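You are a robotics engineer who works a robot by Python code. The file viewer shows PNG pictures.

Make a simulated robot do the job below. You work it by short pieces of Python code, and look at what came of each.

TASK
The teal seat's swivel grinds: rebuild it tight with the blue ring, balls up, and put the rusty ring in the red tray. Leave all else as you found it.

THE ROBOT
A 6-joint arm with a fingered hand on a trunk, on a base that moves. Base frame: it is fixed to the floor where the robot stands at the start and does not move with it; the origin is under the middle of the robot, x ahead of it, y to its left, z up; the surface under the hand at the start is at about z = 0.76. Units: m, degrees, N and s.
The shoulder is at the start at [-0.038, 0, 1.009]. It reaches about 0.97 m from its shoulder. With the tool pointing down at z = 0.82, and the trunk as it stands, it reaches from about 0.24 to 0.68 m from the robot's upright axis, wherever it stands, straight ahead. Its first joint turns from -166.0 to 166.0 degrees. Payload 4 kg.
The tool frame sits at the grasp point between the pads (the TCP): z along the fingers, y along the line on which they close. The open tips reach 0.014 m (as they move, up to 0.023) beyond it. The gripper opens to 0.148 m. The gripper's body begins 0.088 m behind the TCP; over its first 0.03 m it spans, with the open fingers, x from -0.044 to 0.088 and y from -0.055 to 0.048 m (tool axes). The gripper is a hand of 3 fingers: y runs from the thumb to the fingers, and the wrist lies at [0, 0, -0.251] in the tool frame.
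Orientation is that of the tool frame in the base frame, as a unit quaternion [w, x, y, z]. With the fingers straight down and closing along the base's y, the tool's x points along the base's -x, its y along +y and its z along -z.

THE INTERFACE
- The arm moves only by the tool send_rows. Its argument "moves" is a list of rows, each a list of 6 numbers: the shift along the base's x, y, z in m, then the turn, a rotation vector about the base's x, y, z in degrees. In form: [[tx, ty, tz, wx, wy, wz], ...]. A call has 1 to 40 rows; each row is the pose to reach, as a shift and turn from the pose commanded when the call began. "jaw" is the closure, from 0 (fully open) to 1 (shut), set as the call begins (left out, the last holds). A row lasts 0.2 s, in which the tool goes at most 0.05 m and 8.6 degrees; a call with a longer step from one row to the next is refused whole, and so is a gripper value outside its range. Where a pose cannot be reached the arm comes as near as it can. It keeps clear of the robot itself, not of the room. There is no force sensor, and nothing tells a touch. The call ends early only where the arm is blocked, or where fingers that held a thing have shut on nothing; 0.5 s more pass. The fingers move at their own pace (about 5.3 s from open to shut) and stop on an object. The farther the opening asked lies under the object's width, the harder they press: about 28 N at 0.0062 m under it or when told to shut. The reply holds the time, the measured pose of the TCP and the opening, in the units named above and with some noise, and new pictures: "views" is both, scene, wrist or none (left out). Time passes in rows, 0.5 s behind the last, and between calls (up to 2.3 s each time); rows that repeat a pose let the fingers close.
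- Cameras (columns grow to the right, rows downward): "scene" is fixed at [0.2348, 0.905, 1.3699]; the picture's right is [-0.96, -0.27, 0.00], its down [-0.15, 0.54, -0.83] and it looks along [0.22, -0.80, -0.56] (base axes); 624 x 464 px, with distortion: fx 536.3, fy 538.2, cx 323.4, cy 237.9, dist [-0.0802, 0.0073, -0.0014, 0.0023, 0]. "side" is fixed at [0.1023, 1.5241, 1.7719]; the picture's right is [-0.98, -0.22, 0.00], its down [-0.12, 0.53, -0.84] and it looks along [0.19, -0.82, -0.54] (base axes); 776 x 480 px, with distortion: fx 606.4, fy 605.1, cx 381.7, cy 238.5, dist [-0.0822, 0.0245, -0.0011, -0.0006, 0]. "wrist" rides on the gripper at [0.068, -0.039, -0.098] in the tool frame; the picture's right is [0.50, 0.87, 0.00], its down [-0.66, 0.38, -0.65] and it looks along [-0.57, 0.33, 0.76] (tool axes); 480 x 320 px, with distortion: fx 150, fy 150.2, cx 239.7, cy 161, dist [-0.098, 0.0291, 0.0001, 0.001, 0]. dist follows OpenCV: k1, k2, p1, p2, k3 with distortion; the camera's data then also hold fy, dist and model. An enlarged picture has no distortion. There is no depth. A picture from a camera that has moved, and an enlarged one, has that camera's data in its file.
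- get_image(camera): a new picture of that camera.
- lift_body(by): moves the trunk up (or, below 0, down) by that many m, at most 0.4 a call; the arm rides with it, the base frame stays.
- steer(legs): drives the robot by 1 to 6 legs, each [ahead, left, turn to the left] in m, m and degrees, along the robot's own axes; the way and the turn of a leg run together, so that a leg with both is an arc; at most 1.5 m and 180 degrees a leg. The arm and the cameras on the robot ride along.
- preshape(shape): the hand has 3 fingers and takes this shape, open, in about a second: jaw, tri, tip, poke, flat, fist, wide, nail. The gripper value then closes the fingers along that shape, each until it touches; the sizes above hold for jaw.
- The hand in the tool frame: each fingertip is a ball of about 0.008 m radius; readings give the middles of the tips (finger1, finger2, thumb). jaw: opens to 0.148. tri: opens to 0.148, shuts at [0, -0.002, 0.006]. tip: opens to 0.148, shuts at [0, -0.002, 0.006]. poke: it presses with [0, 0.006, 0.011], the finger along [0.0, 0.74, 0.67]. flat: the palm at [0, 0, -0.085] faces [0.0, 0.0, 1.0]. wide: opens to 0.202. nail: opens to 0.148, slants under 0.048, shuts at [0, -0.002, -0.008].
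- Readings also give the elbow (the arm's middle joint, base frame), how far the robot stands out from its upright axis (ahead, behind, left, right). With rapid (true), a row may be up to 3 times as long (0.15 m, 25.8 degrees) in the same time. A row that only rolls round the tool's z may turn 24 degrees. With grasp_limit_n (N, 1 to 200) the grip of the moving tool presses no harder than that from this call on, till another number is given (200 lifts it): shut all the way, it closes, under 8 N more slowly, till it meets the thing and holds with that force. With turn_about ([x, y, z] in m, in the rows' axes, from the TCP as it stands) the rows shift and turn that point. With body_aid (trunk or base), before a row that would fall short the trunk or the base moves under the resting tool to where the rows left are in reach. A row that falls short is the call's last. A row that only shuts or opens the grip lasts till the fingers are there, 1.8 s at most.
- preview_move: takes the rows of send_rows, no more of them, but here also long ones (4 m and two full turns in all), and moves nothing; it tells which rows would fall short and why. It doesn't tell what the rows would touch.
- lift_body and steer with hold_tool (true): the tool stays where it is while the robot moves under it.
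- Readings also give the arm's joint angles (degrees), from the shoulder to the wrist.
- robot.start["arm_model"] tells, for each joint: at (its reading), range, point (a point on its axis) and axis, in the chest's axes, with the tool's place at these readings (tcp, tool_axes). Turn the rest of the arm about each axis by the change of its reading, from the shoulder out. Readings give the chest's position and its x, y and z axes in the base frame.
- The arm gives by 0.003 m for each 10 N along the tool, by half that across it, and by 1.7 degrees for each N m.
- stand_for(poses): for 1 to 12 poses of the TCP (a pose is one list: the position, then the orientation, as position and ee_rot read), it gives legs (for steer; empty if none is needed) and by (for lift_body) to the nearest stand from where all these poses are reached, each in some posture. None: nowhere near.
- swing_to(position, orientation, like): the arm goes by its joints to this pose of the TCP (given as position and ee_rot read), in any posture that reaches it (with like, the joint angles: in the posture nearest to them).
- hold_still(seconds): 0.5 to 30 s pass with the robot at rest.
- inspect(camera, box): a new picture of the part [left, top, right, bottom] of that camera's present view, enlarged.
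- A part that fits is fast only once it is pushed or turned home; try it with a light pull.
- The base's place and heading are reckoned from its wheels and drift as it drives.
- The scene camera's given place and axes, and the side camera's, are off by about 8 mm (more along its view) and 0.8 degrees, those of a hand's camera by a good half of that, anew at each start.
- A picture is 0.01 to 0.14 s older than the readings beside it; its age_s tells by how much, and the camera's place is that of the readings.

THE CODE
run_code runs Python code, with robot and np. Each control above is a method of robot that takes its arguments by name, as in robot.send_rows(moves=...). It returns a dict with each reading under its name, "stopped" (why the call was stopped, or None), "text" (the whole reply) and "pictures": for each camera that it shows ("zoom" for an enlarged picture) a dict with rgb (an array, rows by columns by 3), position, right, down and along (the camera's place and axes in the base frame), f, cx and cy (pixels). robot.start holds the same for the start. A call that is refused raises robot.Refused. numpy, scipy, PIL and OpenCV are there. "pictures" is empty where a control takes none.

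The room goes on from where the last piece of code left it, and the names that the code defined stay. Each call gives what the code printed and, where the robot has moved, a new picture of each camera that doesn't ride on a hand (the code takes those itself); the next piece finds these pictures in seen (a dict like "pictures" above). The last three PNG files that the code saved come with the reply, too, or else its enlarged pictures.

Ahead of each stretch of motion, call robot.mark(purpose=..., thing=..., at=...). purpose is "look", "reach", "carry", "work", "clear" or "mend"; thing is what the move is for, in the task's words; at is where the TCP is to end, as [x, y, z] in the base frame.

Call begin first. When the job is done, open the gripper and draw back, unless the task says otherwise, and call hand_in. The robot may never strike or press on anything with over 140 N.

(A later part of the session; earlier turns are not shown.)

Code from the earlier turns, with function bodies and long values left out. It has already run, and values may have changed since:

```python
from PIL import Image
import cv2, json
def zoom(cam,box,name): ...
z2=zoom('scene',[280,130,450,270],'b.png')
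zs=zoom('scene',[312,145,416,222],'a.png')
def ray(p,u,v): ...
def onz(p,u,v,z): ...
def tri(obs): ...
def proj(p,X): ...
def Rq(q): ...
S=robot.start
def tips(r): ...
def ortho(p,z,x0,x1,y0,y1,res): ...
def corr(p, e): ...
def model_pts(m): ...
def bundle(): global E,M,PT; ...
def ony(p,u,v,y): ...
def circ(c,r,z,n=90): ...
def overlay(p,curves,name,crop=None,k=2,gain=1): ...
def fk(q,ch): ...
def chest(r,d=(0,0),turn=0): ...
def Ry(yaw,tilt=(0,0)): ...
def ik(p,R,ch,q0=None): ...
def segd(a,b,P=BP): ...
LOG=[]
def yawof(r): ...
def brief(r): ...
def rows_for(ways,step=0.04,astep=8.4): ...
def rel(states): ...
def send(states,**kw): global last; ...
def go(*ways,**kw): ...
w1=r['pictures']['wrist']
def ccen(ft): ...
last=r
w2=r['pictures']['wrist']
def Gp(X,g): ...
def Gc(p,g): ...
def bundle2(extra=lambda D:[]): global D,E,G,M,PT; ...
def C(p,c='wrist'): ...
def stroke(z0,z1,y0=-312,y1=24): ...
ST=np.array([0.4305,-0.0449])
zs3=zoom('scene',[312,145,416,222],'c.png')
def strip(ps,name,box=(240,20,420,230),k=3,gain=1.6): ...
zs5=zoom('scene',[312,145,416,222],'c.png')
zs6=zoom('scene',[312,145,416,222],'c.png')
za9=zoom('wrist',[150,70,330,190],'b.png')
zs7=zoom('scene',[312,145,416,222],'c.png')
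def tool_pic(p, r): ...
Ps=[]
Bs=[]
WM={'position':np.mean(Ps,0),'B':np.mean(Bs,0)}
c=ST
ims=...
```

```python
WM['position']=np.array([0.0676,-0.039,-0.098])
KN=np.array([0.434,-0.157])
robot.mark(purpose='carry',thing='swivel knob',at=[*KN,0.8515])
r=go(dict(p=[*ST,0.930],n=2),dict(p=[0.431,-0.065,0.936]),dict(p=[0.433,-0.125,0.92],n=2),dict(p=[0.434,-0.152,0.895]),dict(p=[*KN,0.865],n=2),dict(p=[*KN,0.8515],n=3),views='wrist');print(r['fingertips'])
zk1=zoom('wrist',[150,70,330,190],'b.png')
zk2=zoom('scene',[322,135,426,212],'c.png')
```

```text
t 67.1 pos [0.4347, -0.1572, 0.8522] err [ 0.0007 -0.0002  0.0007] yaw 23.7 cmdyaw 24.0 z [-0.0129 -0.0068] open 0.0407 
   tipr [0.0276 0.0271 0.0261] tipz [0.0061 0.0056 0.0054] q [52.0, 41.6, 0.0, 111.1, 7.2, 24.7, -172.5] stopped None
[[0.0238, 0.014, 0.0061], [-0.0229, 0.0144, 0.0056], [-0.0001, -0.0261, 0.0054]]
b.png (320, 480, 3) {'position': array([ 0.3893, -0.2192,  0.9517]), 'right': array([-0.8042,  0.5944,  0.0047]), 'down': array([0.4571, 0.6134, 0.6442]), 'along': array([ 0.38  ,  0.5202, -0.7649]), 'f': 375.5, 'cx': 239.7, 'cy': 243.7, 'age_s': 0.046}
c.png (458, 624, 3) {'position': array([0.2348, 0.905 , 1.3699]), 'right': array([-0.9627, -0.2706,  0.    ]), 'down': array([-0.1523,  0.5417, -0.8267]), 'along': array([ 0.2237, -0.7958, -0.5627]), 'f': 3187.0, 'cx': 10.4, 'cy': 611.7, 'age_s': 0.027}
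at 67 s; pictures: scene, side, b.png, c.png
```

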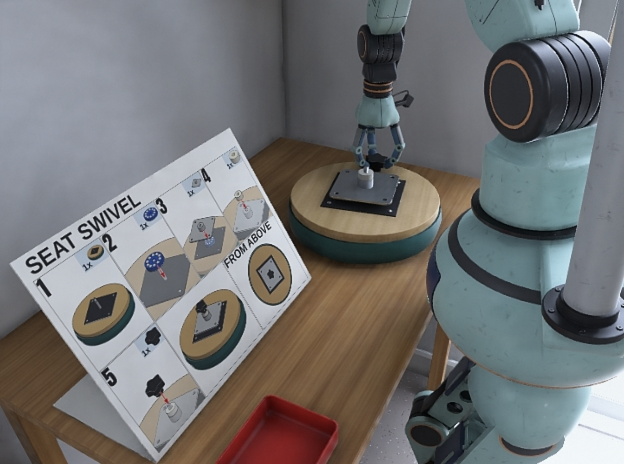

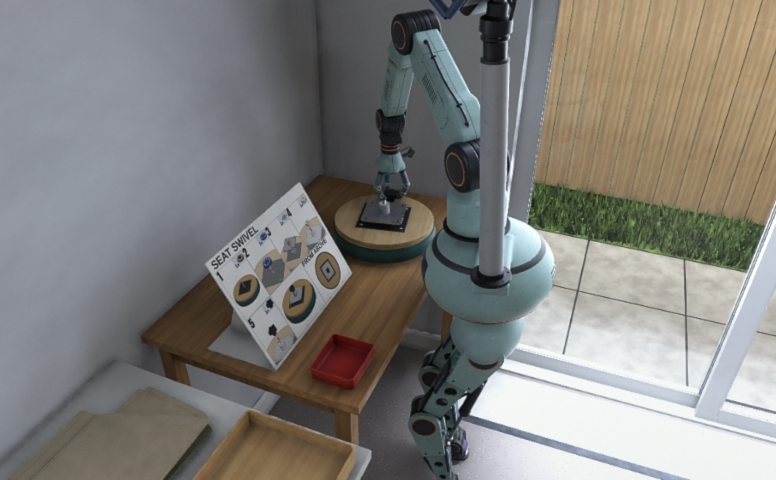

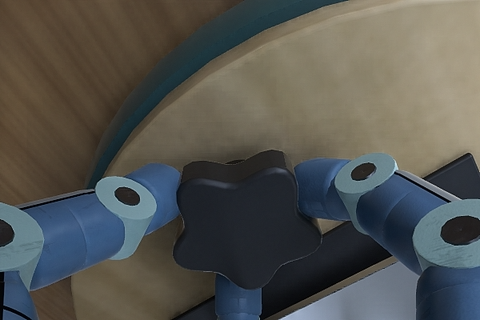

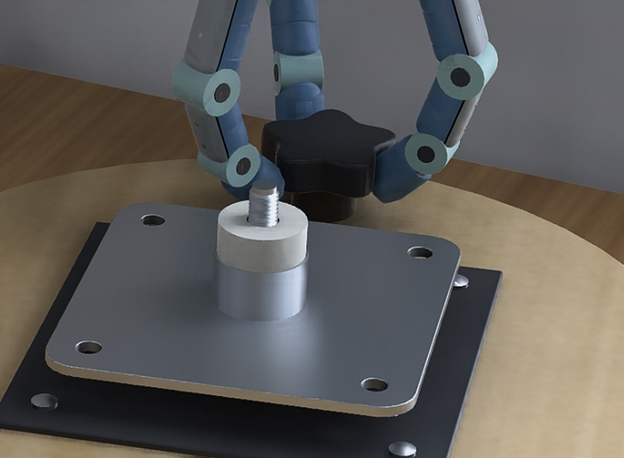

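```python
robot.mark(purpose='clear',thing='swivel knob',at=[*KN,0.895])
r=go(dict(n=1),dict(p=[*KN,0.875],yaw=22,n=2),dict(p=[0.434,-0.152,0.897],yaw=18),jaw=0.57,views='wrist')
zk3=zoom('wrist',[150,40,330,160],'a.png')
robot.mark(purpose='reach',thing='swivel spacer',at=[*ST,0.877])
r=go(dict(p=[0.433,-0.125,0.915],yaw=12),dict(p=[0.431,-0.06,0.918],yaw=3,n=2),dict(p=[*ST,0.905],yaw=0),dict(p=[*ST,0.877],n=3),jaw=0.67,views='wrist')
zp1=zoom('wrist',[150,50,330,170],'b.png')
zp2=zoom('scene',[312,140,416,217],'c.png')
```

```text
t 69.2 pos [0.4318, -0.1534, 0.8981] err [-0.0022 -0.0014  0.0011] yaw 18.2 cmdyaw 18.0 z [-0.004  -0.0006] open 0.0632 
   tipr [0.0399 0.0393 0.0404] tipz [0.005  0.0064 0.0056] q [52.5, 35.4, 0.0, 112.6, 7.5, 29.5, -167.4] stopped None
a.png (320, 480, 3) {'position': array([ 0.3822, -0.2116,  0.9963]), 'right': array([-0.7451,  0.667 ,  0.003 ]), 'down': array([0.5066, 0.563 , 0.6529]), 'along': array([ 0.4339,  0.488 , -0.7574]), 'f': 369.4, 'cx': 239.9, 'cy': 322.3, 'age_s': 0.047}
t 71.0 pos [0.4293, -0.0443, 0.877] err [-0.0012  0.0006  0.    ] yaw -0.2 cmdyaw 0.0 z [-0.006  0.   ] open 0.0483 
   tipr [0.0324 0.0325 0.0316] tipz [0.0059 0.0063 0.0058] q [42.9, 31.3, 0.0, 128.4, 10.3, 17.3, -143.0] stopped None
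b.png (320, 480, 3) {'position': array([ 0.3652, -0.0849,  0.9762]), 'right': array([-0.4982,  0.8671,  0.0009]), 'down': array([0.6596, 0.3783, 0.6494]), 'along': array([ 0.5628,  0.3241, -0.7604]), 'f': 371.5, 'cx': 239.9, 'cy': 296.5, 'age_s': 0.048}
c.png (458, 624, 3) {'position': array([0.2348, 0.905 , 1.3699]), 'right': array([-0.9627, -0.2706,  0.    ]), 'down': array([-0.1523,  0.5417, -0.8267]), 'along': array([ 0.2237, -0.7958, -0.5627]), 'f': 3190.7, 'cx': 69.9, 'cy': 582.3, 'age_s': 0.029}
at 71 s; pictures: scene, side, a.png, b.png, c.png
```

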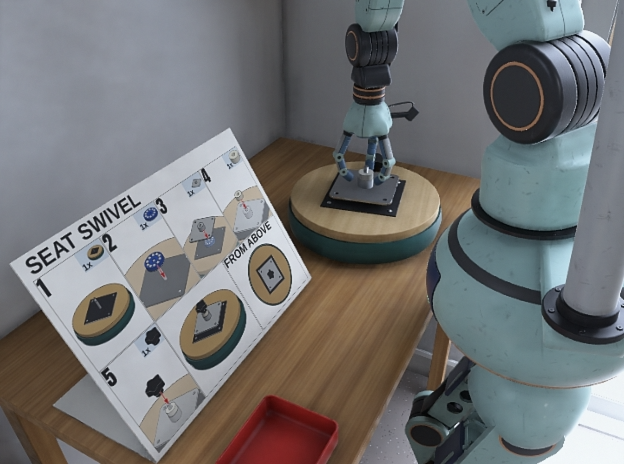

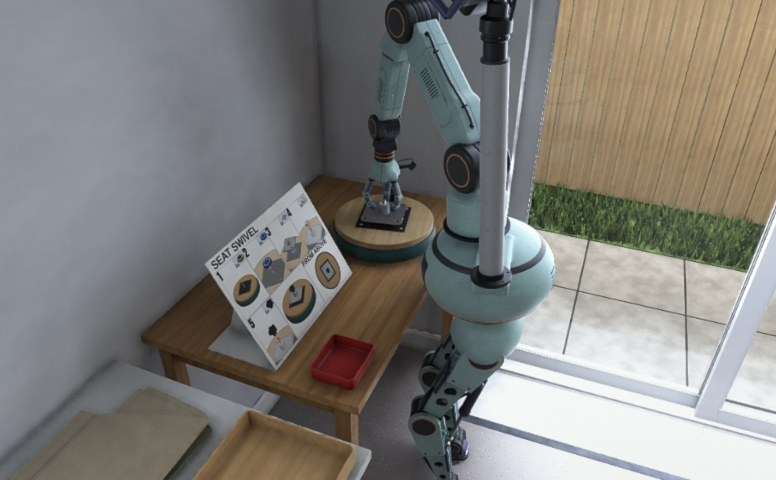

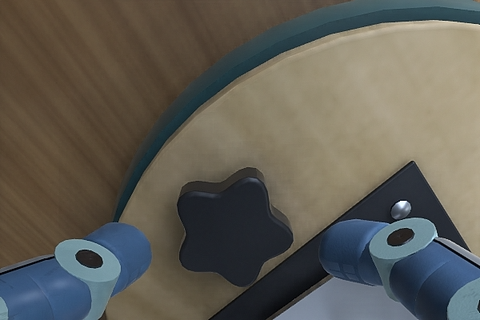

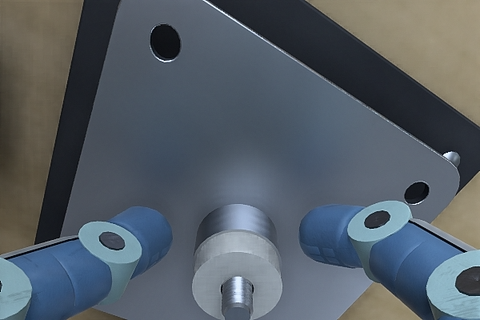

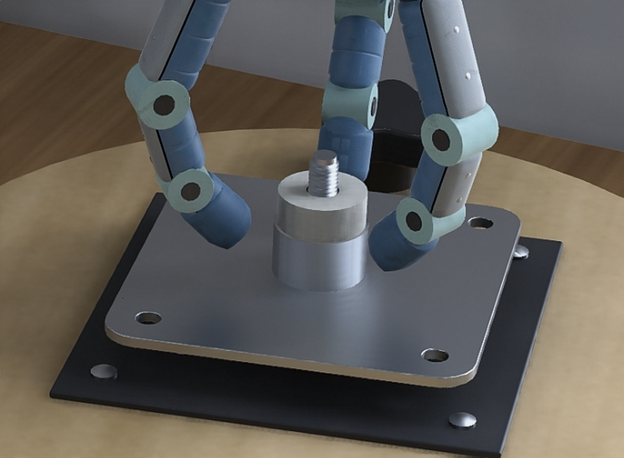

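```python
BOX=[180,95,300,175]
r=go(dict(n=1),jaw=1.0,grasp_limit_n=9);print(r['fingertips'])
ref_sp=zoom('wrist',BOX,'a.png');ref_sp_r=r
SP=np.array([0.543,-0.041])
robot.mark(purpose='carry',thing='swivel spacer',at=[*SP,0.839])
r=go(dict(p=[*ST,0.885],n=2),dict(p=[*ST,0.912],n=3));print(r['fingertips'])
ref_sp2=zoom('wrist',BOX,'b.png');ref_sp2_r=r
ref_sp2s=zoom('scene',[312,140,416,217],'c.png')
```

```text
t 72.4 pos [0.4303, -0.0461, 0.8777] err [-0.0002 -0.0012  0.0007] yaw -0.2 cmdyaw 0.0 z [-0.006 -0.002] open 0.0243 
   tipr [0.0213 0.0215 0.018 ] tipz [0.0047 0.0054 0.0056] q [42.9, 31.2, 0.0, 128.4, 10.2, 17.2, -142.9] stopped None
[[0.0188, 0.01, 0.0047], [-0.0187, 0.0107, 0.0054], [0.0004, -0.018, 0.0056]]
a.png (320, 480, 3) {'position': array([ 0.363 , -0.0856,  0.9753]), 'right': array([-0.4988,  0.8667,  0.0025]), 'down': array([0.6587, 0.3772, 0.651 ]), 'along': array([ 0.5633,  0.3264, -0.7591]), 'f': 580.0, 'cx': 238.9, 'cy': 264.3, 'age_s': 0.032}
t 73.9 pos [0.43, -0.0449, 0.9121] err [-0.0005  0.      0.0001] yaw -0.2 cmdyaw 0.0 z [-0.006 -0.002] open 0.0242 
   tipr [0.0206 0.0215 0.018 ] tipz [0.0063 0.0054 0.0056] q [43.1, 25.8, 0.0, 128.7, 8.1, 22.3, -140.8] stopped None
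[[0.018, 0.0101, 0.0063], [-0.0187, 0.0107, 0.0054], [0.0004, -0.018, 0.0056]]
b.png (320, 480, 3) {'position': array([ 0.3642, -0.0839,  1.0101]), 'right': array([-0.4983,  0.867 ,  0.0008]), 'down': array([0.6587, 0.378 , 0.6506]), 'along': array([ 0.5637,  0.3247, -0.7595]), 'f': 580.0, 'cx': 238.9, 'cy': 264.3, 'age_s': 0.049}
c.png (458, 624, 3) {'position': array([0.2348, 0.905 , 1.3699]), 'right': array([-0.9627, -0.2706,  0.    ]), 'down': array([-0.1523,  0.5417, -0.8267]), 'along': array([ 0.2237, -0.7958, -0.5627]), 'f': 3190.7, 'cx': 69.9, 'cy': 582.3, 'age_s': 0.03}
at 74 s; pictures: scene, side, a.png, b.png, c.png
```

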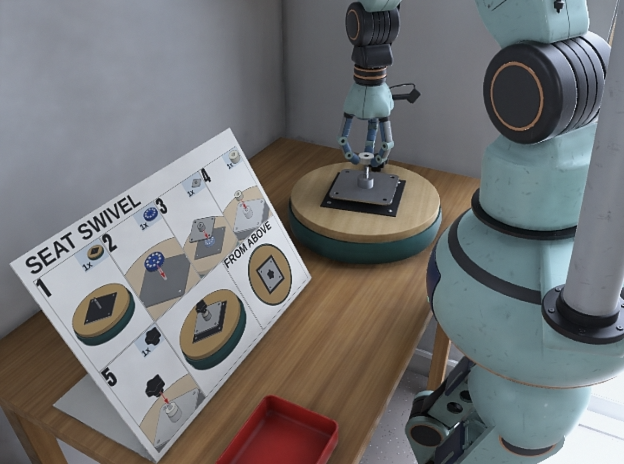

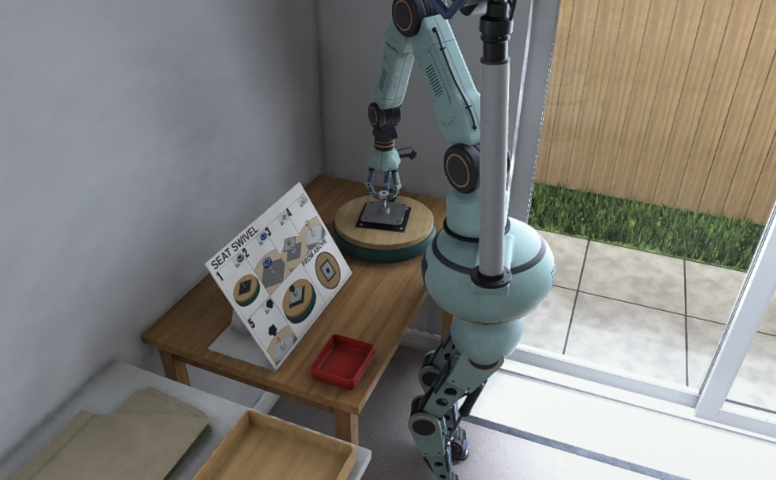

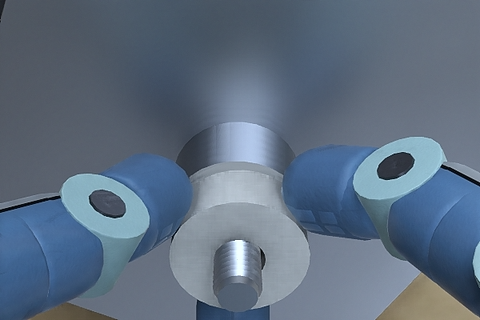

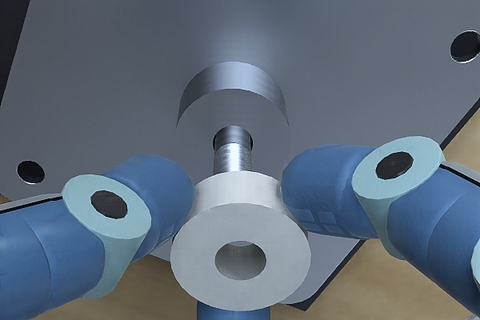

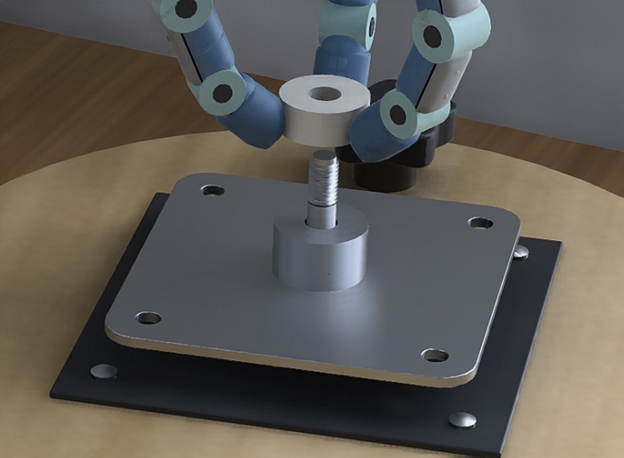

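```python
r=go(dict(p=[0.455,-0.044,0.915]),dict(p=[0.52,-0.042,0.895],n=2),dict(p=[0.54,-0.041,0.872]),dict(p=[*SP,0.85],n=2),dict(p=[*SP,0.840],n=2))
zz=zoom('scene',[280,160,358,218],'a.png')
robot.mark(purpose='clear',thing='swivel spacer',at=[*SP,0.875])
r=go(dict(n=1),dict(p=[*SP,0.875],n=2),jaw=0.66)
zsp3=zoom('wrist',[165,60,315,160],'b.png')
robot.mark(purpose='reach',thing='swivel top plate',at=[*ST,0.863])
r=go(dict(p=[0.525,-0.042,0.903]),dict(p=[0.455,-0.044,0.917],n=2),dict(p=[0.434,-0.045,0.91]),dict(p=[*ST,0.89]),dict(p=[*ST,0.863],n=3))
zz=zoom('scene',[290,140,416,232],'c.png')
```

```text
t 75.7 pos [0.5433, -0.0418, 0.8422] err [ 0.0003 -0.0008  0.0022] yaw -0.2 cmdyaw 0.0 z [-0.004 -0.002] open 0.0246 
   tipr [0.0207 0.0217 0.0168] tipz [0.006  0.0054 0.0055] q [33.0, 41.8, 0.0, 110.7, 6.0, 23.7, -128.7] stopped None
a.png (458, 624, 3) {'position': array([0.2348, 0.905 , 1.3699]), 'right': array([-0.9627, -0.2706,  0.    ]), 'down': array([-0.1523,  0.5417, -0.8267]), 'along': array([ 0.2237, -0.7958, -0.5627]), 'f': 4241.4, 'cx': 347.1, 'cy': 614.8, 'age_s': 0.048}
t 77.4 pos [0.541, -0.0415, 0.8748] err [-0.002  -0.0005 -0.0002] yaw -0.2 cmdyaw 0.0 z [-0.004 -0.002] open 0.0489 
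   tipr [0.0285 0.0299 0.0316] tipz [0.0059 0.0052 0.0051] q [33.0, 37.5, 0.0, 111.7, 5.3, 27.1, -128.0] stopped None
b.png (320, 480, 3) {'position': array([ 0.4765, -0.0798,  0.9726]), 'right': array([-0.4977,  0.8674,  0.0022]), 'down': array([0.6591, 0.3766, 0.6511]), 'along': array([ 0.5639,  0.3255, -0.759 ]), 'f': 451.0, 'cx': 239.5, 'cy': 322.8, 'age_s': 0.034}
t 79.5 pos [0.4314, -0.0446, 0.8642] err [0.0009 0.0003 0.0012] yaw -0.2 cmdyaw 0.0 z [-0.004  0.   ] open 0.0514 
   tipr [0.0319 0.0335 0.0336] tipz [0.006  0.0056 0.0059] q [42.6, 33.4, 0.0, 128.1, 11.6, 15.4, -144.0] stopped None
c.png (458, 624, 3) {'position': array([0.2348, 0.905 , 1.3699]), 'right': array([-0.9627, -0.2706,  0.    ]), 'down': array([-0.1523,  0.5417, -0.8267]), 'along': array([ 0.2237, -0.7958, -0.5627]), 'f': 2647.6, 'cx': 165.6, 'cy': 485.2, 'age_s': 0.033}
at 79 s; pictures: scene, side, a.png, b.png, c.png
```

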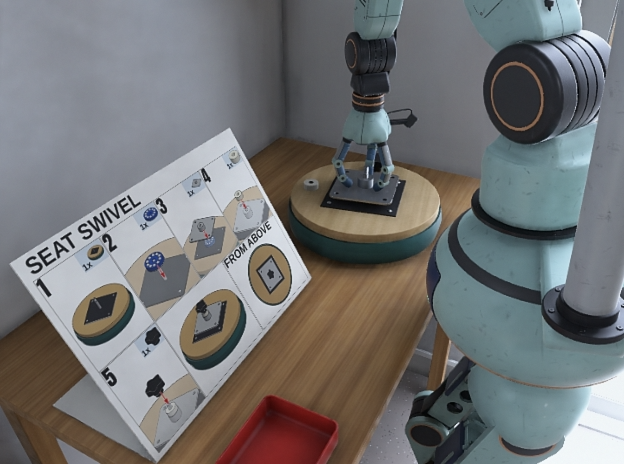

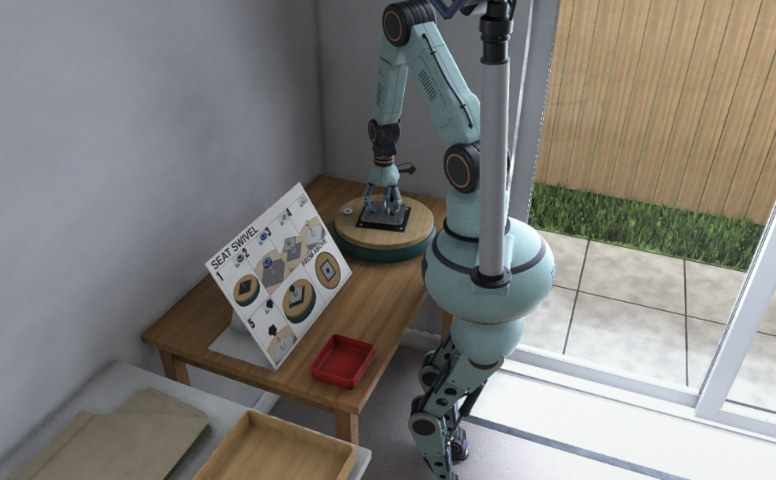

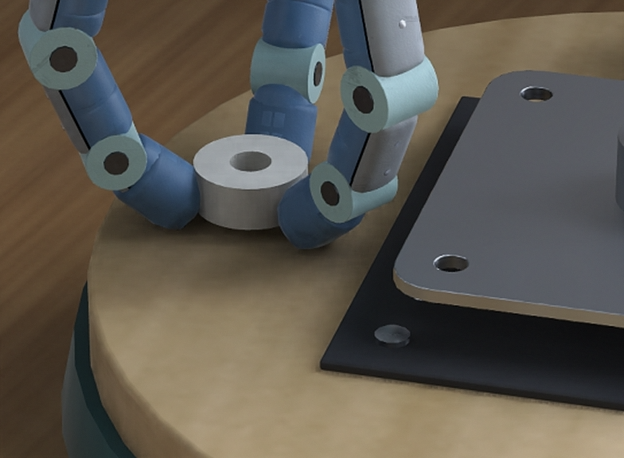

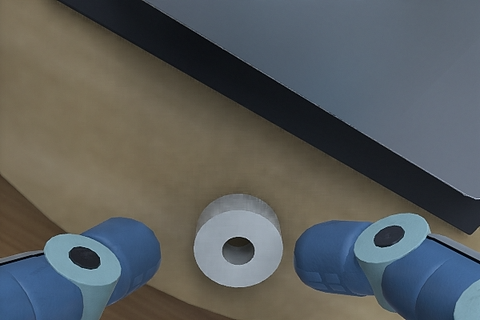

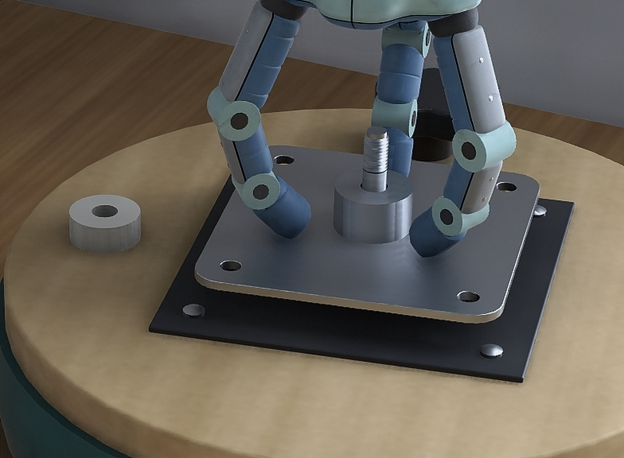

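```python
r=go(dict(n=1),jaw=1.0,grasp_limit_n=18);print(r['fingertips'])
ref_pl=zoom('wrist',BOX,'a.png')
PL=np.array([0.66,-0.19])
robot.mark(purpose='carry',thing='swivel top plate',at=[*PL,0.777])
r=go(dict(p=[*ST,0.873],n=3),dict(p=[*ST,0.922],n=6));print(r['fingertips'])
ref_pl2=zoom('wrist',BOX,'b.png')
ref_pl2w=zoom('wrist',[120,20,360,180],'b.png')
ref_pl2s=zoom('scene',[312,140,416,217],'c.png')
```

```text
t 81.1 pos [0.4303, -0.0446, 0.8616] err [-0.0002  0.0003 -0.0014] yaw -0.2 cmdyaw 0.0 z [-0.006 -0.002] open 0.0286 
   tipr [0.0213 0.0209 0.0214] tipz [0.0049 0.0052 0.0047] q [42.6, 33.5, 0.0, 128.1, 11.5, 15.3, -143.8] stopped None
[[0.0181, 0.0112, 0.0049], [-0.0177, 0.0111, 0.0052], [0.0001, -0.0214, 0.0047]]
a.png (320, 480, 3) {'position': array([ 0.3652, -0.0843,  0.9618]), 'right': array([-0.4983,  0.867 ,  0.0018]), 'down': array([0.6589, 0.3773, 0.6507]), 'along': array([ 0.5635,  0.3255, -0.7593]), 'f': 580.0, 'cx': 238.9, 'cy': 264.3, 'age_s': 0.036}
t 83.3 pos [0.4304, -0.0456, 0.9236] err [-0.0001 -0.0007  0.0016] yaw -0.2 cmdyaw 0.0 z [-0.004 -0.002] open 0.0286 
   tipr [0.0222 0.0193 0.0214] tipz [0.006  0.0055 0.0047] q [43.2, 24.4, 0.0, 128.5, 7.6, 23.9, -140.4] stopped None
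[[0.0195, 0.0107, 0.006], [-0.0167, 0.0097, 0.0055], [0.0001, -0.0214, 0.0047]]
b.png (320, 480, 3) {'position': array([ 0.3644, -0.0841,  1.0207]), 'right': array([-0.4978,  0.8673,  0.0018]), 'down': array([0.6595, 0.3772, 0.6502]), 'along': array([ 0.5633,  0.3247, -0.7598]), 'f': 580.0, 'cx': 238.9, 'cy': 264.3, 'age_s': 0.02}
b.png (320, 480, 3) {'position': array([ 0.3644, -0.0841,  1.0207]), 'right': array([-0.4978,  0.8673,  0.0018]), 'down': array([0.6595, 0.3772, 0.6502]), 'along': array([ 0.5633,  0.3247, -0.7598]), 'f': 275.2, 'cx': 240.2, 'cy': 282.5, 'age_s': 0.02}
c.png (458, 624, 3) {'position': array([0.2348, 0.905 , 1.3699]), 'right': array([-0.9627, -0.2706,  0.    ]), 'down': array([-0.1523,  0.5417, -0.8267]), 'along': array([ 0.2237, -0.7958, -0.5627]), 'f': 3190.7, 'cx': 69.9, 'cy': 582.3, 'age_s': 0.035}
at 83 s; pictures: scene, side, a.png, b.png, c.png
```

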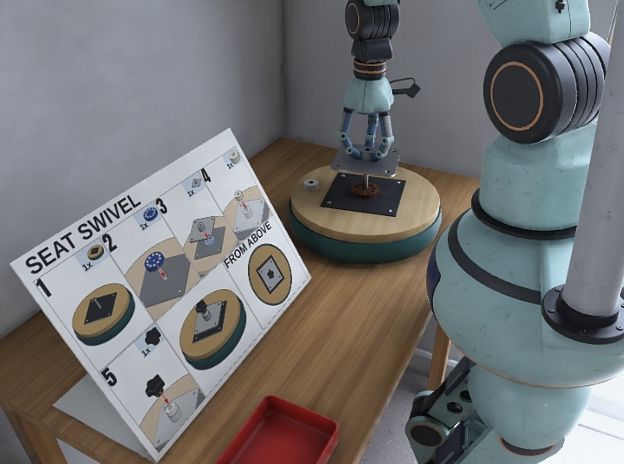

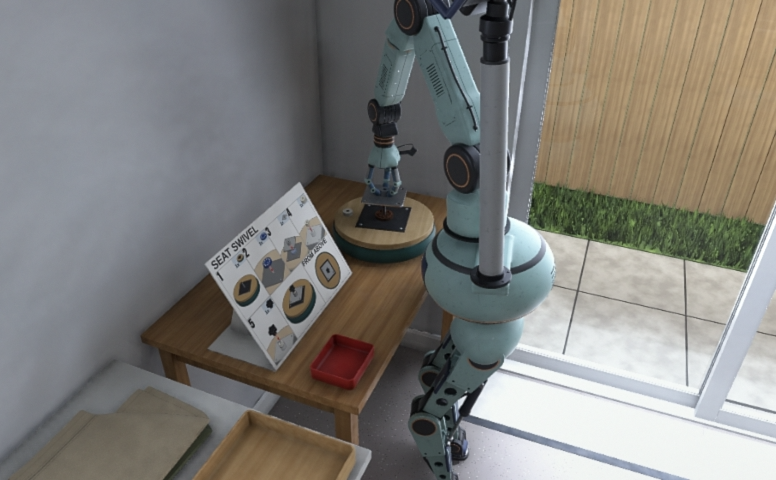

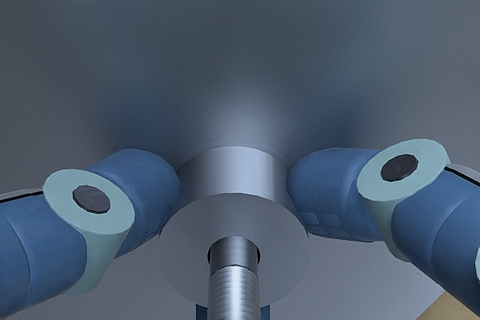

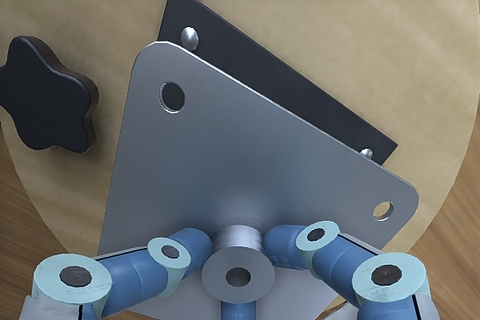

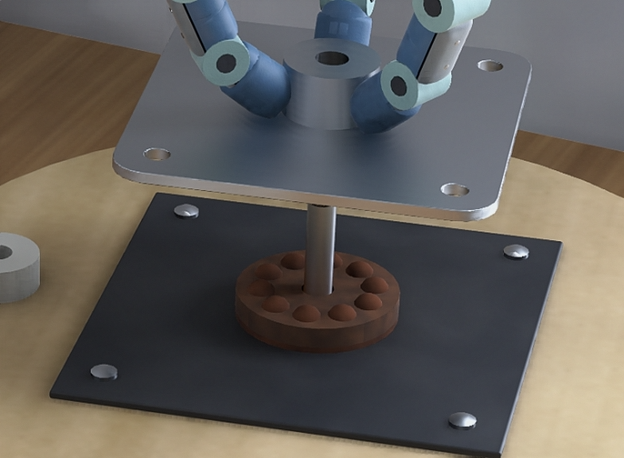

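```python
ways=[dict(p=[0.455,-0.057,0.925]),dict(p=[0.62,-0.16,0.895],step=0.045),dict(p=[0.652,-0.185,0.865],n=2),dict(p=[*PL,0.83]),dict(p=[*PL,0.79],n=2),dict(p=[*PL,0.776],n=3)]
print(robot.preview_move(moves=rel(rows_for(ways)))['text'])
r=go(*ways)
zz=zoom('scene',[235,130,339,207],'a.png')
zpl3=zoom('wrist',[120,20,360,180],'b.png')
```

```text
every row is in reach
fingertips at the last pose, as now bent (base frame): [[0.641, -0.179, 0.77], [0.676, -0.18, 0.771], [0.66, -0.211, 0.771]]
t 86.2 pos [0.6605, -0.1882, 0.7786] err [0.0005 0.0018 0.0026] yaw -0.2 cmdyaw 0.0 z [-0.006 -0.002] open 0.0287 
   tipr [0.0213 0.0193 0.0214] tipz [0.0048 0.0055 0.0047] q [37.8, 69.0, 0.0, 59.8, 3.7, 47.6, -130.5] stopped None
a.png (458, 624, 3) {'position': array([0.2348, 0.905 , 1.3699]), 'right': array([-0.9627, -0.2706,  0.    ]), 'down': array([-0.1523,  0.5417, -0.8267]), 'along': array([ 0.2237, -0.7958, -0.5627]), 'f': 3179.9, 'cx': 529.5, 'cy': 640.8, 'age_s': 0.019}
b.png (320, 480, 3) {'position': array([ 0.593 , -0.2275,  0.8775]), 'right': array([-0.5002,  0.8659,  0.0014]), 'down': array([0.658 , 0.379 , 0.6506]), 'along': array([ 0.5629,  0.3264, -0.7594]), 'f': 275.2, 'cx': 240.2, 'cy': 282.5, 'age_s': 0.038}
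at 86 s; pictures: scene, side, a.png, b.png
```

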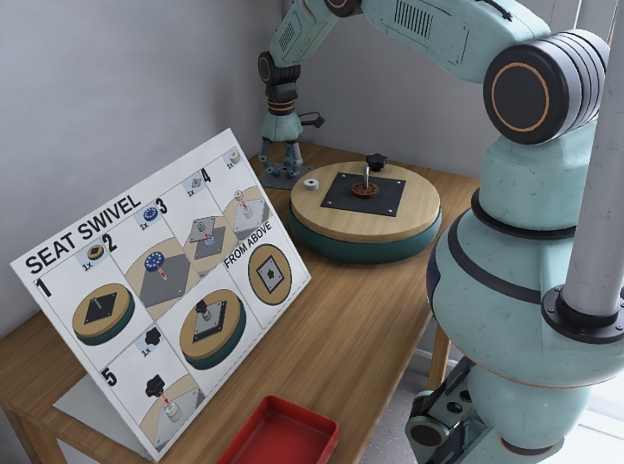

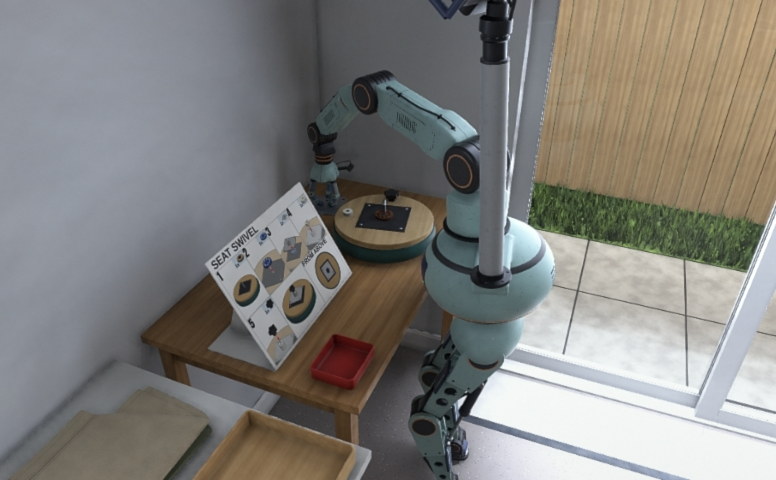

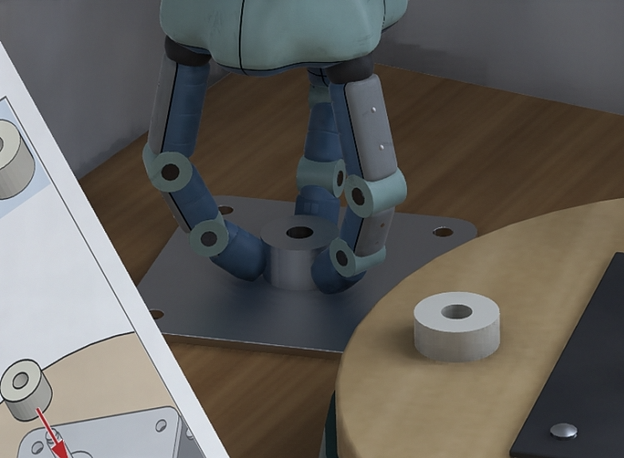

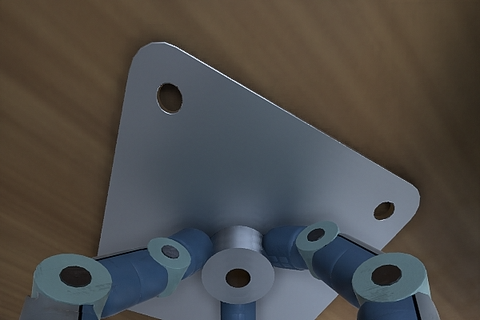

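```python
ref_stud_s=zoom('scene',[312,140,416,217],'a.png');ref_stud_d=zoom('side',[320,172,449,252],'a.png')
robot.mark(purpose='clear',thing='swivel top plate',at=[*PL,0.83])
r=go(dict(n=1),dict(p=[*PL,0.83],n=2),jaw=0.66)
zpl4=zoom('wrist',[120,30,360,190],'a.png');zpl4s=zoom('scene',[235,130,339,207],'a.png')
robot.mark(purpose='reach',thing='rusty ring',at=[*ST,0.8435])
r=go(dict(p=[0.65,-0.183,0.872],step=0.05),dict(p=[0.62,-0.163,0.90],step=0.05),dict(p=[0.46,-0.063,0.92],step=0.048),dict(p=[0.434,-0.047,0.912]),dict(p=[*ST,0.89]),dict(p=[*ST,0.855],n=2),dict(p=[*ST,0.8435],n=3),jaw=0.5)
zr1=zoom('wrist',[150,70,330,190],'b.png')
zr1s=zoom('scene',[312,150,416,227],'c.png')
```

```text
a.png (458, 624, 3) {'position': array([0.2348, 0.905 , 1.3699]), 'right': array([-0.9627, -0.2706,  0.    ]), 'down': array([-0.1523,  0.5417, -0.8267]), 'along': array([ 0.2237, -0.7958, -0.5627]), 'f': 3190.7, 'cx': 69.9, 'cy': 582.3, 'age_s': 0.019}
a.png (481, 776, 3) {'position': array([0.1023, 1.5241, 1.7719]), 'right': array([-0.9751, -0.2219,  0.    ]), 'down': array([-0.1201,  0.5277, -0.8409]), 'along': array([ 0.1866, -0.82  , -0.5412]), 'f': 3631.8, 'cx': 371.1, 'cy': 399.9, 'age_s': 0.029}
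t 87.9 pos [0.6587, -0.1907, 0.831] err [-0.0013 -0.0007  0.001 ] yaw -0.2 cmdyaw 0.0 z [-0.006 -0.002] open 0.0491 
   tipr [0.031  0.0293 0.0319] tipz [0.0048 0.005  0.0062] q [38.2, 63.2, 0.0, 62.8, 3.6, 50.5, -130.7] stopped None
a.png (320, 480, 3) {'position': array([ 0.5919, -0.231 ,  0.9298]), 'right': array([-0.4995,  0.8663,  0.0014]), 'down': array([0.6587, 0.3787, 0.6502]), 'along': array([ 0.5627,  0.3257, -0.7598]), 'f': 275.2, 'cx': 240.2, 'cy': 262.9, 'age_s': 0.039}
a.png (458, 624, 3) {'position': array([0.2348, 0.905 , 1.3699]), 'right': array([-0.9627, -0.2706,  0.    ]), 'down': array([-0.1523,  0.5417, -0.8267]), 'along': array([ 0.2237, -0.7958, -0.5627]), 'f': 3179.9, 'cx': 529.5, 'cy': 640.8, 'age_s': 0.02}
t 91.0 pos [0.4309, -0.045, 0.8462] err [ 0.0004 -0.0001  0.0027] yaw -0.1 cmdyaw 0.0 z [0.    0.002] open 0.0742 
   tipr [0.0448 0.0446 0.0452] tipz [0.0047 0.0051 0.0059] q [42.6, 36.2, 0.0, 127.5, 14.3, 13.3, -146.8] stopped None
b.png (320, 480, 3) {'position': array([ 0.3635, -0.0833,  0.9438]), 'right': array([-0.4998,  0.8661,  0.0018]), 'down': array([0.6573, 0.3779, 0.652 ]), 'along': array([ 0.5641,  0.327 , -0.7582]), 'f': 375.5, 'cx': 239.7, 'cy': 243.7, 'age_s': 0.04}
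c.png (458, 624, 3) {'position': array([0.2348, 0.905 , 1.3699]), 'right': array([-0.9627, -0.2706,  0.    ]), 'down': array([-0.1523,  0.5417, -0.8267]), 'along': array([ 0.2237, -0.7958, -0.5627]), 'f': 3194.3, 'cx': 69.5, 'cy': 523.2, 'age_s': 0.022}
at 91 s; pictures: scene, side, a.png, b.png, c.png
```

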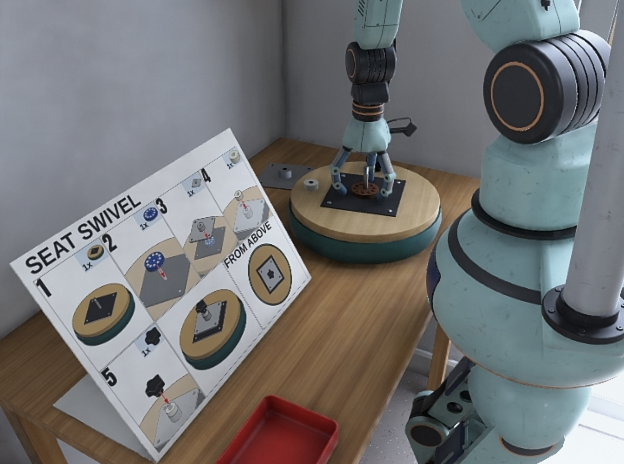

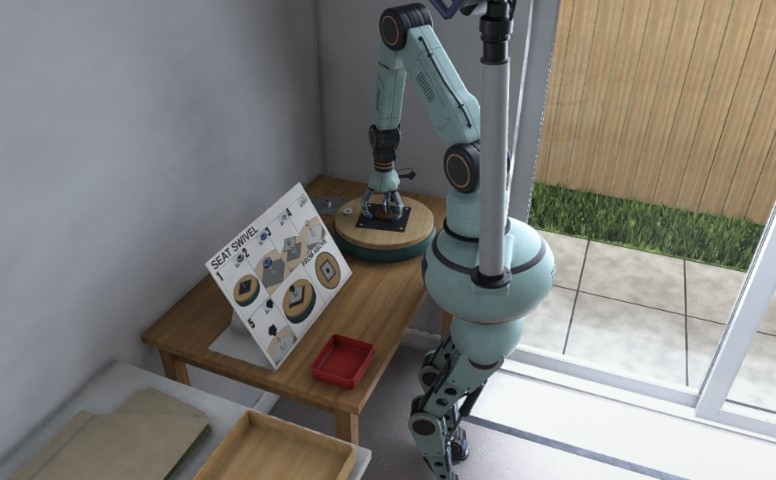

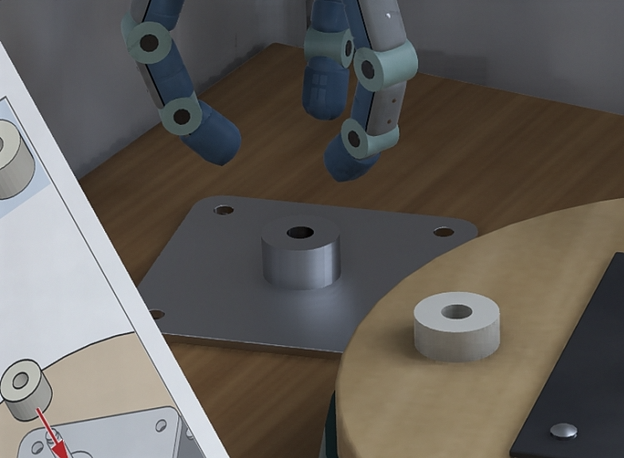

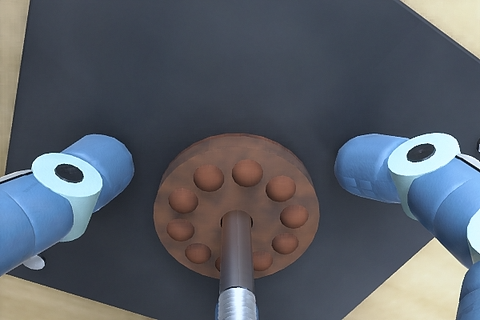

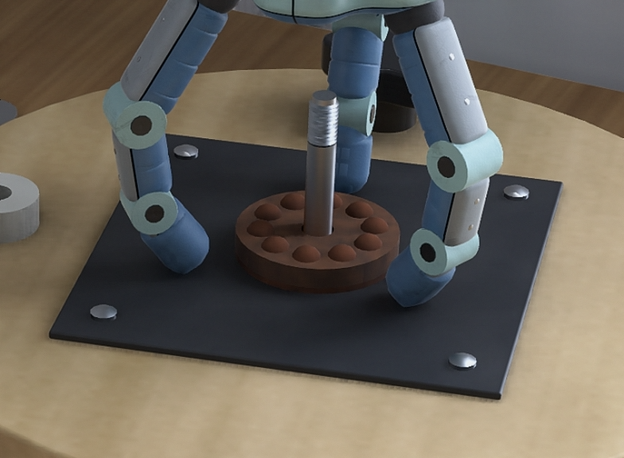

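```python
r=go(dict(p=[*ST,0.8448]),dict(n=1),jaw=1.0,grasp_limit_n=12);print(r['fingertips'])
ref_rg=zoom('wrist',[150,70,330,190],'a.png')
TR=np.array([0.40,0.533])
robot.mark(purpose='carry',thing='rusty ring',at=[*TR,0.78])
r=go(dict(p=[*ST,0.865],n=4));print(r['fingertips'])
ref_rg2=zoom('wrist',[150,70,330,190],'b.png')
zr2s=zoom('scene',[312,150,416,227],'c.png')
```

```text
t 91.9 pos [0.4318, -0.0454, 0.8451] err [ 0.0013 -0.0005  0.0003] yaw 0.0 cmdyaw 0.0 z [0.    0.002] open 0.0572 
   tipr [0.0371 0.04   0.0337] tipz [0.0057 0.0061 0.0058] q [42.6, 36.2, 0.0, 127.4, 14.1, 13.4, -146.6] stopped None
[[0.0322, 0.0184, 0.0057], [-0.035, 0.0193, 0.0061], [-0.0001, -0.0337, 0.0058]]
a.png (320, 480, 3) {'position': array([ 0.3643, -0.0849,  0.9444]), 'right': array([-0.499 ,  0.8667,  0.0019]), 'down': array([0.6575, 0.3771, 0.6522]), 'along': array([ 0.5645,  0.3267, -0.758 ]), 'f': 375.5, 'cx': 239.7, 'cy': 243.7, 'age_s': 0.041}
t 93.2 pos [0.4307, -0.0453, 0.8643] err [ 0.0002 -0.0004 -0.0007] yaw -0.2 cmdyaw 0.0 z [-0.006 -0.002] open 0.0492 
   tipr [0.0371 0.0242 0.0344] tipz [0.0057 0.0058 0.0058] q [42.8, 33.1, 0.0, 128.1, 11.4, 15.6, -143.9] stopped None
[[0.0322, 0.0184, 0.0057], [-0.0213, 0.0115, 0.0058], [0.0002, -0.0344, 0.0058]]
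b.png (320, 480, 3) {'position': array([ 0.3636, -0.0842,  0.9632]), 'right': array([-0.4979,  0.8672,  0.0029]), 'down': array([0.6595, 0.3765, 0.6507]), 'along': array([ 0.5631,  0.3259, -0.7593]), 'f': 375.5, 'cx': 239.7, 'cy': 243.7, 'age_s': 0.032}
c.png (458, 624, 3) {'position': array([0.2348, 0.905 , 1.3699]), 'right': array([-0.9627, -0.2706,  0.    ]), 'down': array([-0.1523,  0.5417, -0.8267]), 'along': array([ 0.2237, -0.7958, -0.5627]), 'f': 3194.3, 'cx': 69.5, 'cy': 523.2, 'age_s': 0.046}
at 94 s; pictures: scene, side, a.png, b.png, c.png
```

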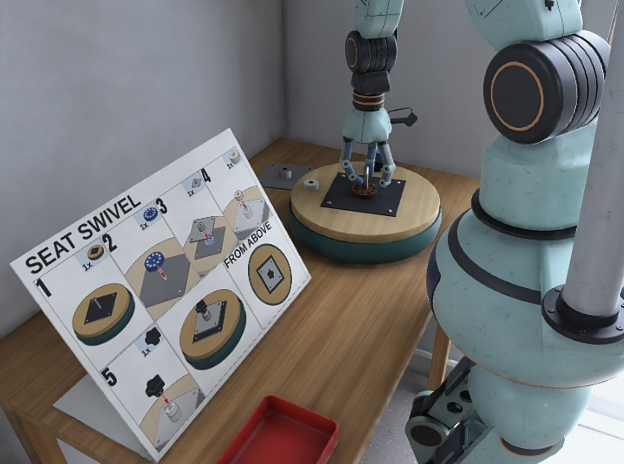

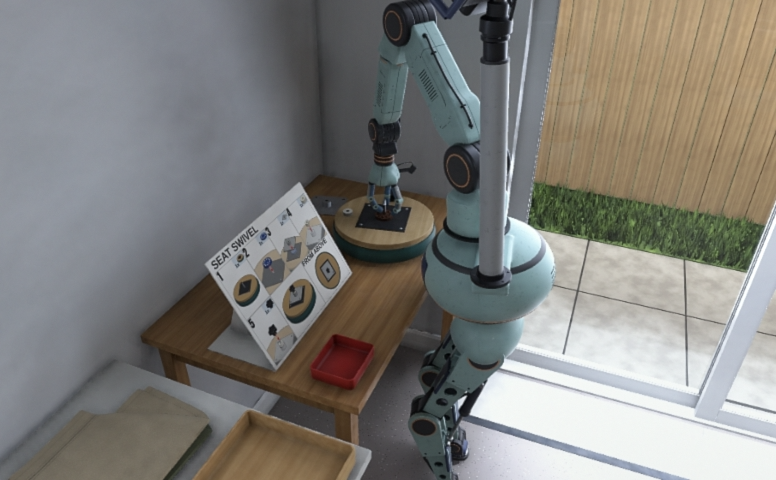

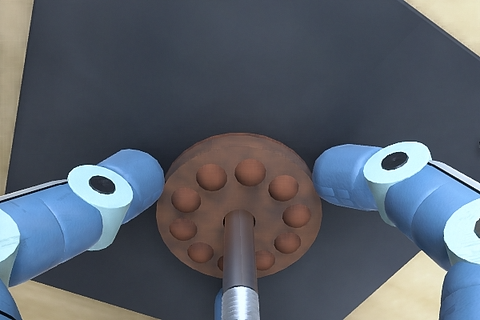

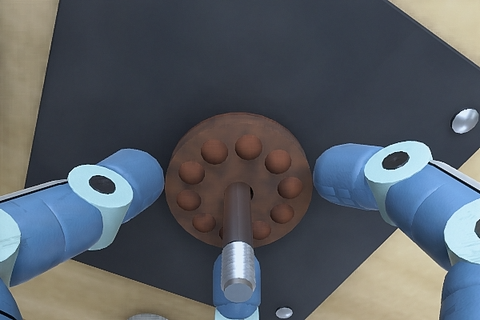

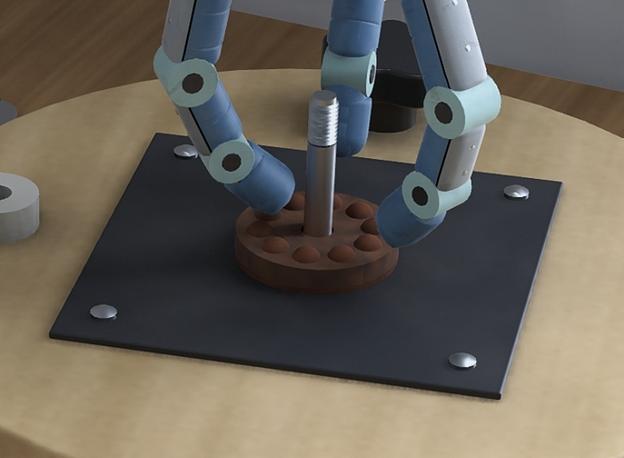

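```python
robot.mark(purpose='mend',thing='rusty ring',at=[*ST,0.846])
r=go(dict(n=1),dict(p=[*ST,0.852],n=2),dict(p=[*ST,0.846],n=2),jaw=0.53)
if min(np.hypot(*np.array(r['fingertips'])[:,:2].T))>0.038:
    r=go(dict(n=3),jaw=1.0,grasp_limit_n=10);print(r['fingertips'])
ref_rg=zoom('wrist',[150,70,330,190],'a.png')
zr2s=zoom('scene',[325,160,403,217],'c.png')
```

```text
t 96.5 pos [0.4312, -0.0454, 0.8467] err [ 0.0007 -0.0005  0.0007] yaw -0.2 cmdyaw 0.0 z [-0.006  0.   ] open 0.0696 
   tipr [0.0426 0.0429 0.0433] tipz [0.006  0.0045 0.006 ] q [42.6, 36.1, 0.0, 127.6, 13.4, 13.3, -145.9] stopped None
t 98.2 pos [0.4312, -0.0456, 0.8468] err [ 0.0007 -0.0007  0.0008] yaw -0.2 cmdyaw 0.0 z [-0.006 -0.002] open 0.0509 
   tipr [0.0344 0.0338 0.0324] tipz [0.0056 0.006  0.006 ] q [42.6, 36.1, 0.0, 127.7, 13.3, 13.2, -145.7] stopped None
[[0.0295, 0.0176, 0.0056], [-0.0291, 0.0172, 0.006], [-0.0006, -0.0324, 0.006]]
a.png (320, 480, 3) {'position': array([ 0.3627, -0.084 ,  0.9444]), 'right': array([-0.4972,  0.8676,  0.0016]), 'down': array([0.6604, 0.3773, 0.6493]), 'along': array([ 0.5627,  0.3239, -0.7606]), 'f': 375.5, 'cx': 239.7, 'cy': 243.7, 'age_s': 0.017}
c.png (458, 624, 3) {'position': array([0.2348, 0.905 , 1.3699]), 'right': array([-0.9627, -0.2706,  0.    ]), 'down': array([-0.1523,  0.5417, -0.8267]), 'along': array([ 0.2237, -0.7958, -0.5627]), 'f': 4279.9, 'cx': -12.6, 'cy': 622.5, 'age_s': 0.032}
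at 98 s; pictures: scene, side, a.png, c.png
```

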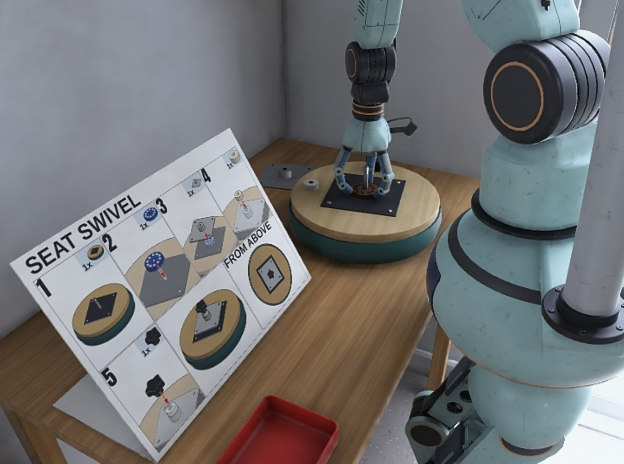

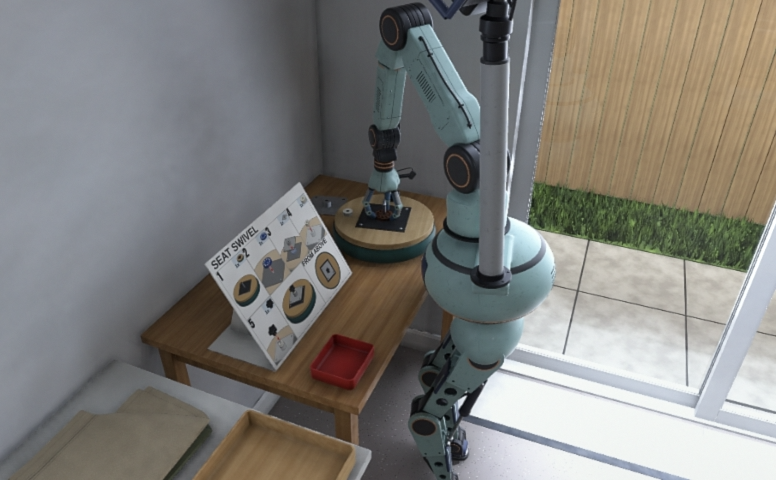

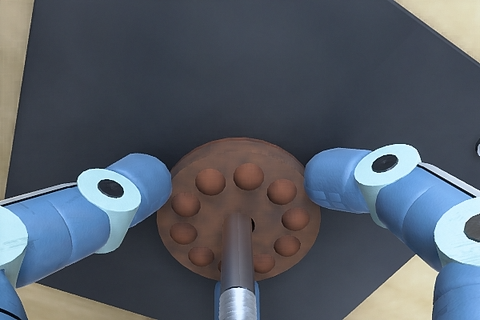

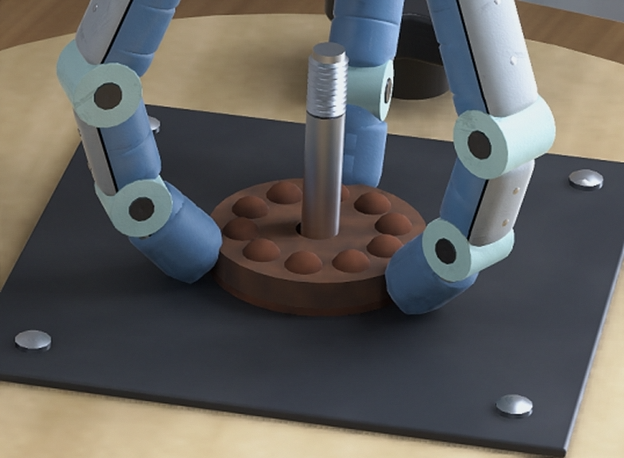

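```python
robot.mark(purpose='carry',thing='rusty ring',at=[*TR,0.78])
r=go(dict(p=[*ST,0.856],n=2),dict(p=[*ST,0.918],n=7));print(r['fingertips'])
ref_rg2=zoom('wrist',[150,70,330,190],'b.png');ref_rg2_r=r
ref_rg2s=zoom('scene',[312,140,416,217],'c.png')
ztr=zoom('side',[280,320,409,400],'a.png')
```

```text
t 100.4 pos [0.43, -0.0439, 0.9182] err [-0.0005  0.001   0.0002] yaw -0.2 cmdyaw 0.0 z [-0.004 -0.002] open 0.0506 
   tipr [0.0344 0.0343 0.0324] tipz [0.0056 0.0046 0.006 ] q [43.1, 24.8, 0.0, 128.8, 7.8, 23.2, -140.5] stopped None
[[0.0295, 0.0176, 0.0056], [-0.0297, 0.0172, 0.0046], [-0.0006, -0.0324, 0.006]]
b.png (320, 480, 3) {'position': array([ 0.3639, -0.0835,  1.0163]), 'right': array([-0.4994,  0.8663,  0.0001]), 'down': array([0.6578, 0.3791, 0.6508]), 'along': array([ 0.5638,  0.325 , -0.7593]), 'f': 375.5, 'cx': 239.7, 'cy': 243.7, 'age_s': 0.045}
c.png (458, 624, 3) {'position': array([0.2348, 0.905 , 1.3699]), 'right': array([-0.9627, -0.2706,  0.    ]), 'down': array([-0.1523,  0.5417, -0.8267]), 'along': array([ 0.2237, -0.7958, -0.5627]), 'f': 3190.7, 'cx': 69.9, 'cy': 582.3, 'age_s': 0.026}
a.png (481, 776, 3) {'position': array([0.1023, 1.5241, 1.7719]), 'right': array([-0.9751, -0.2219,  0.    ]), 'down': array([-0.1201,  0.5277, -0.8409]), 'along': array([ 0.1866, -0.82  , -0.5412]), 'f': 3581.9, 'cx': 609.3, 'cy': -483.7, 'age_s': 0.035}
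at 100 s; pictures: scene, side, b.png, c.png, a.png
```

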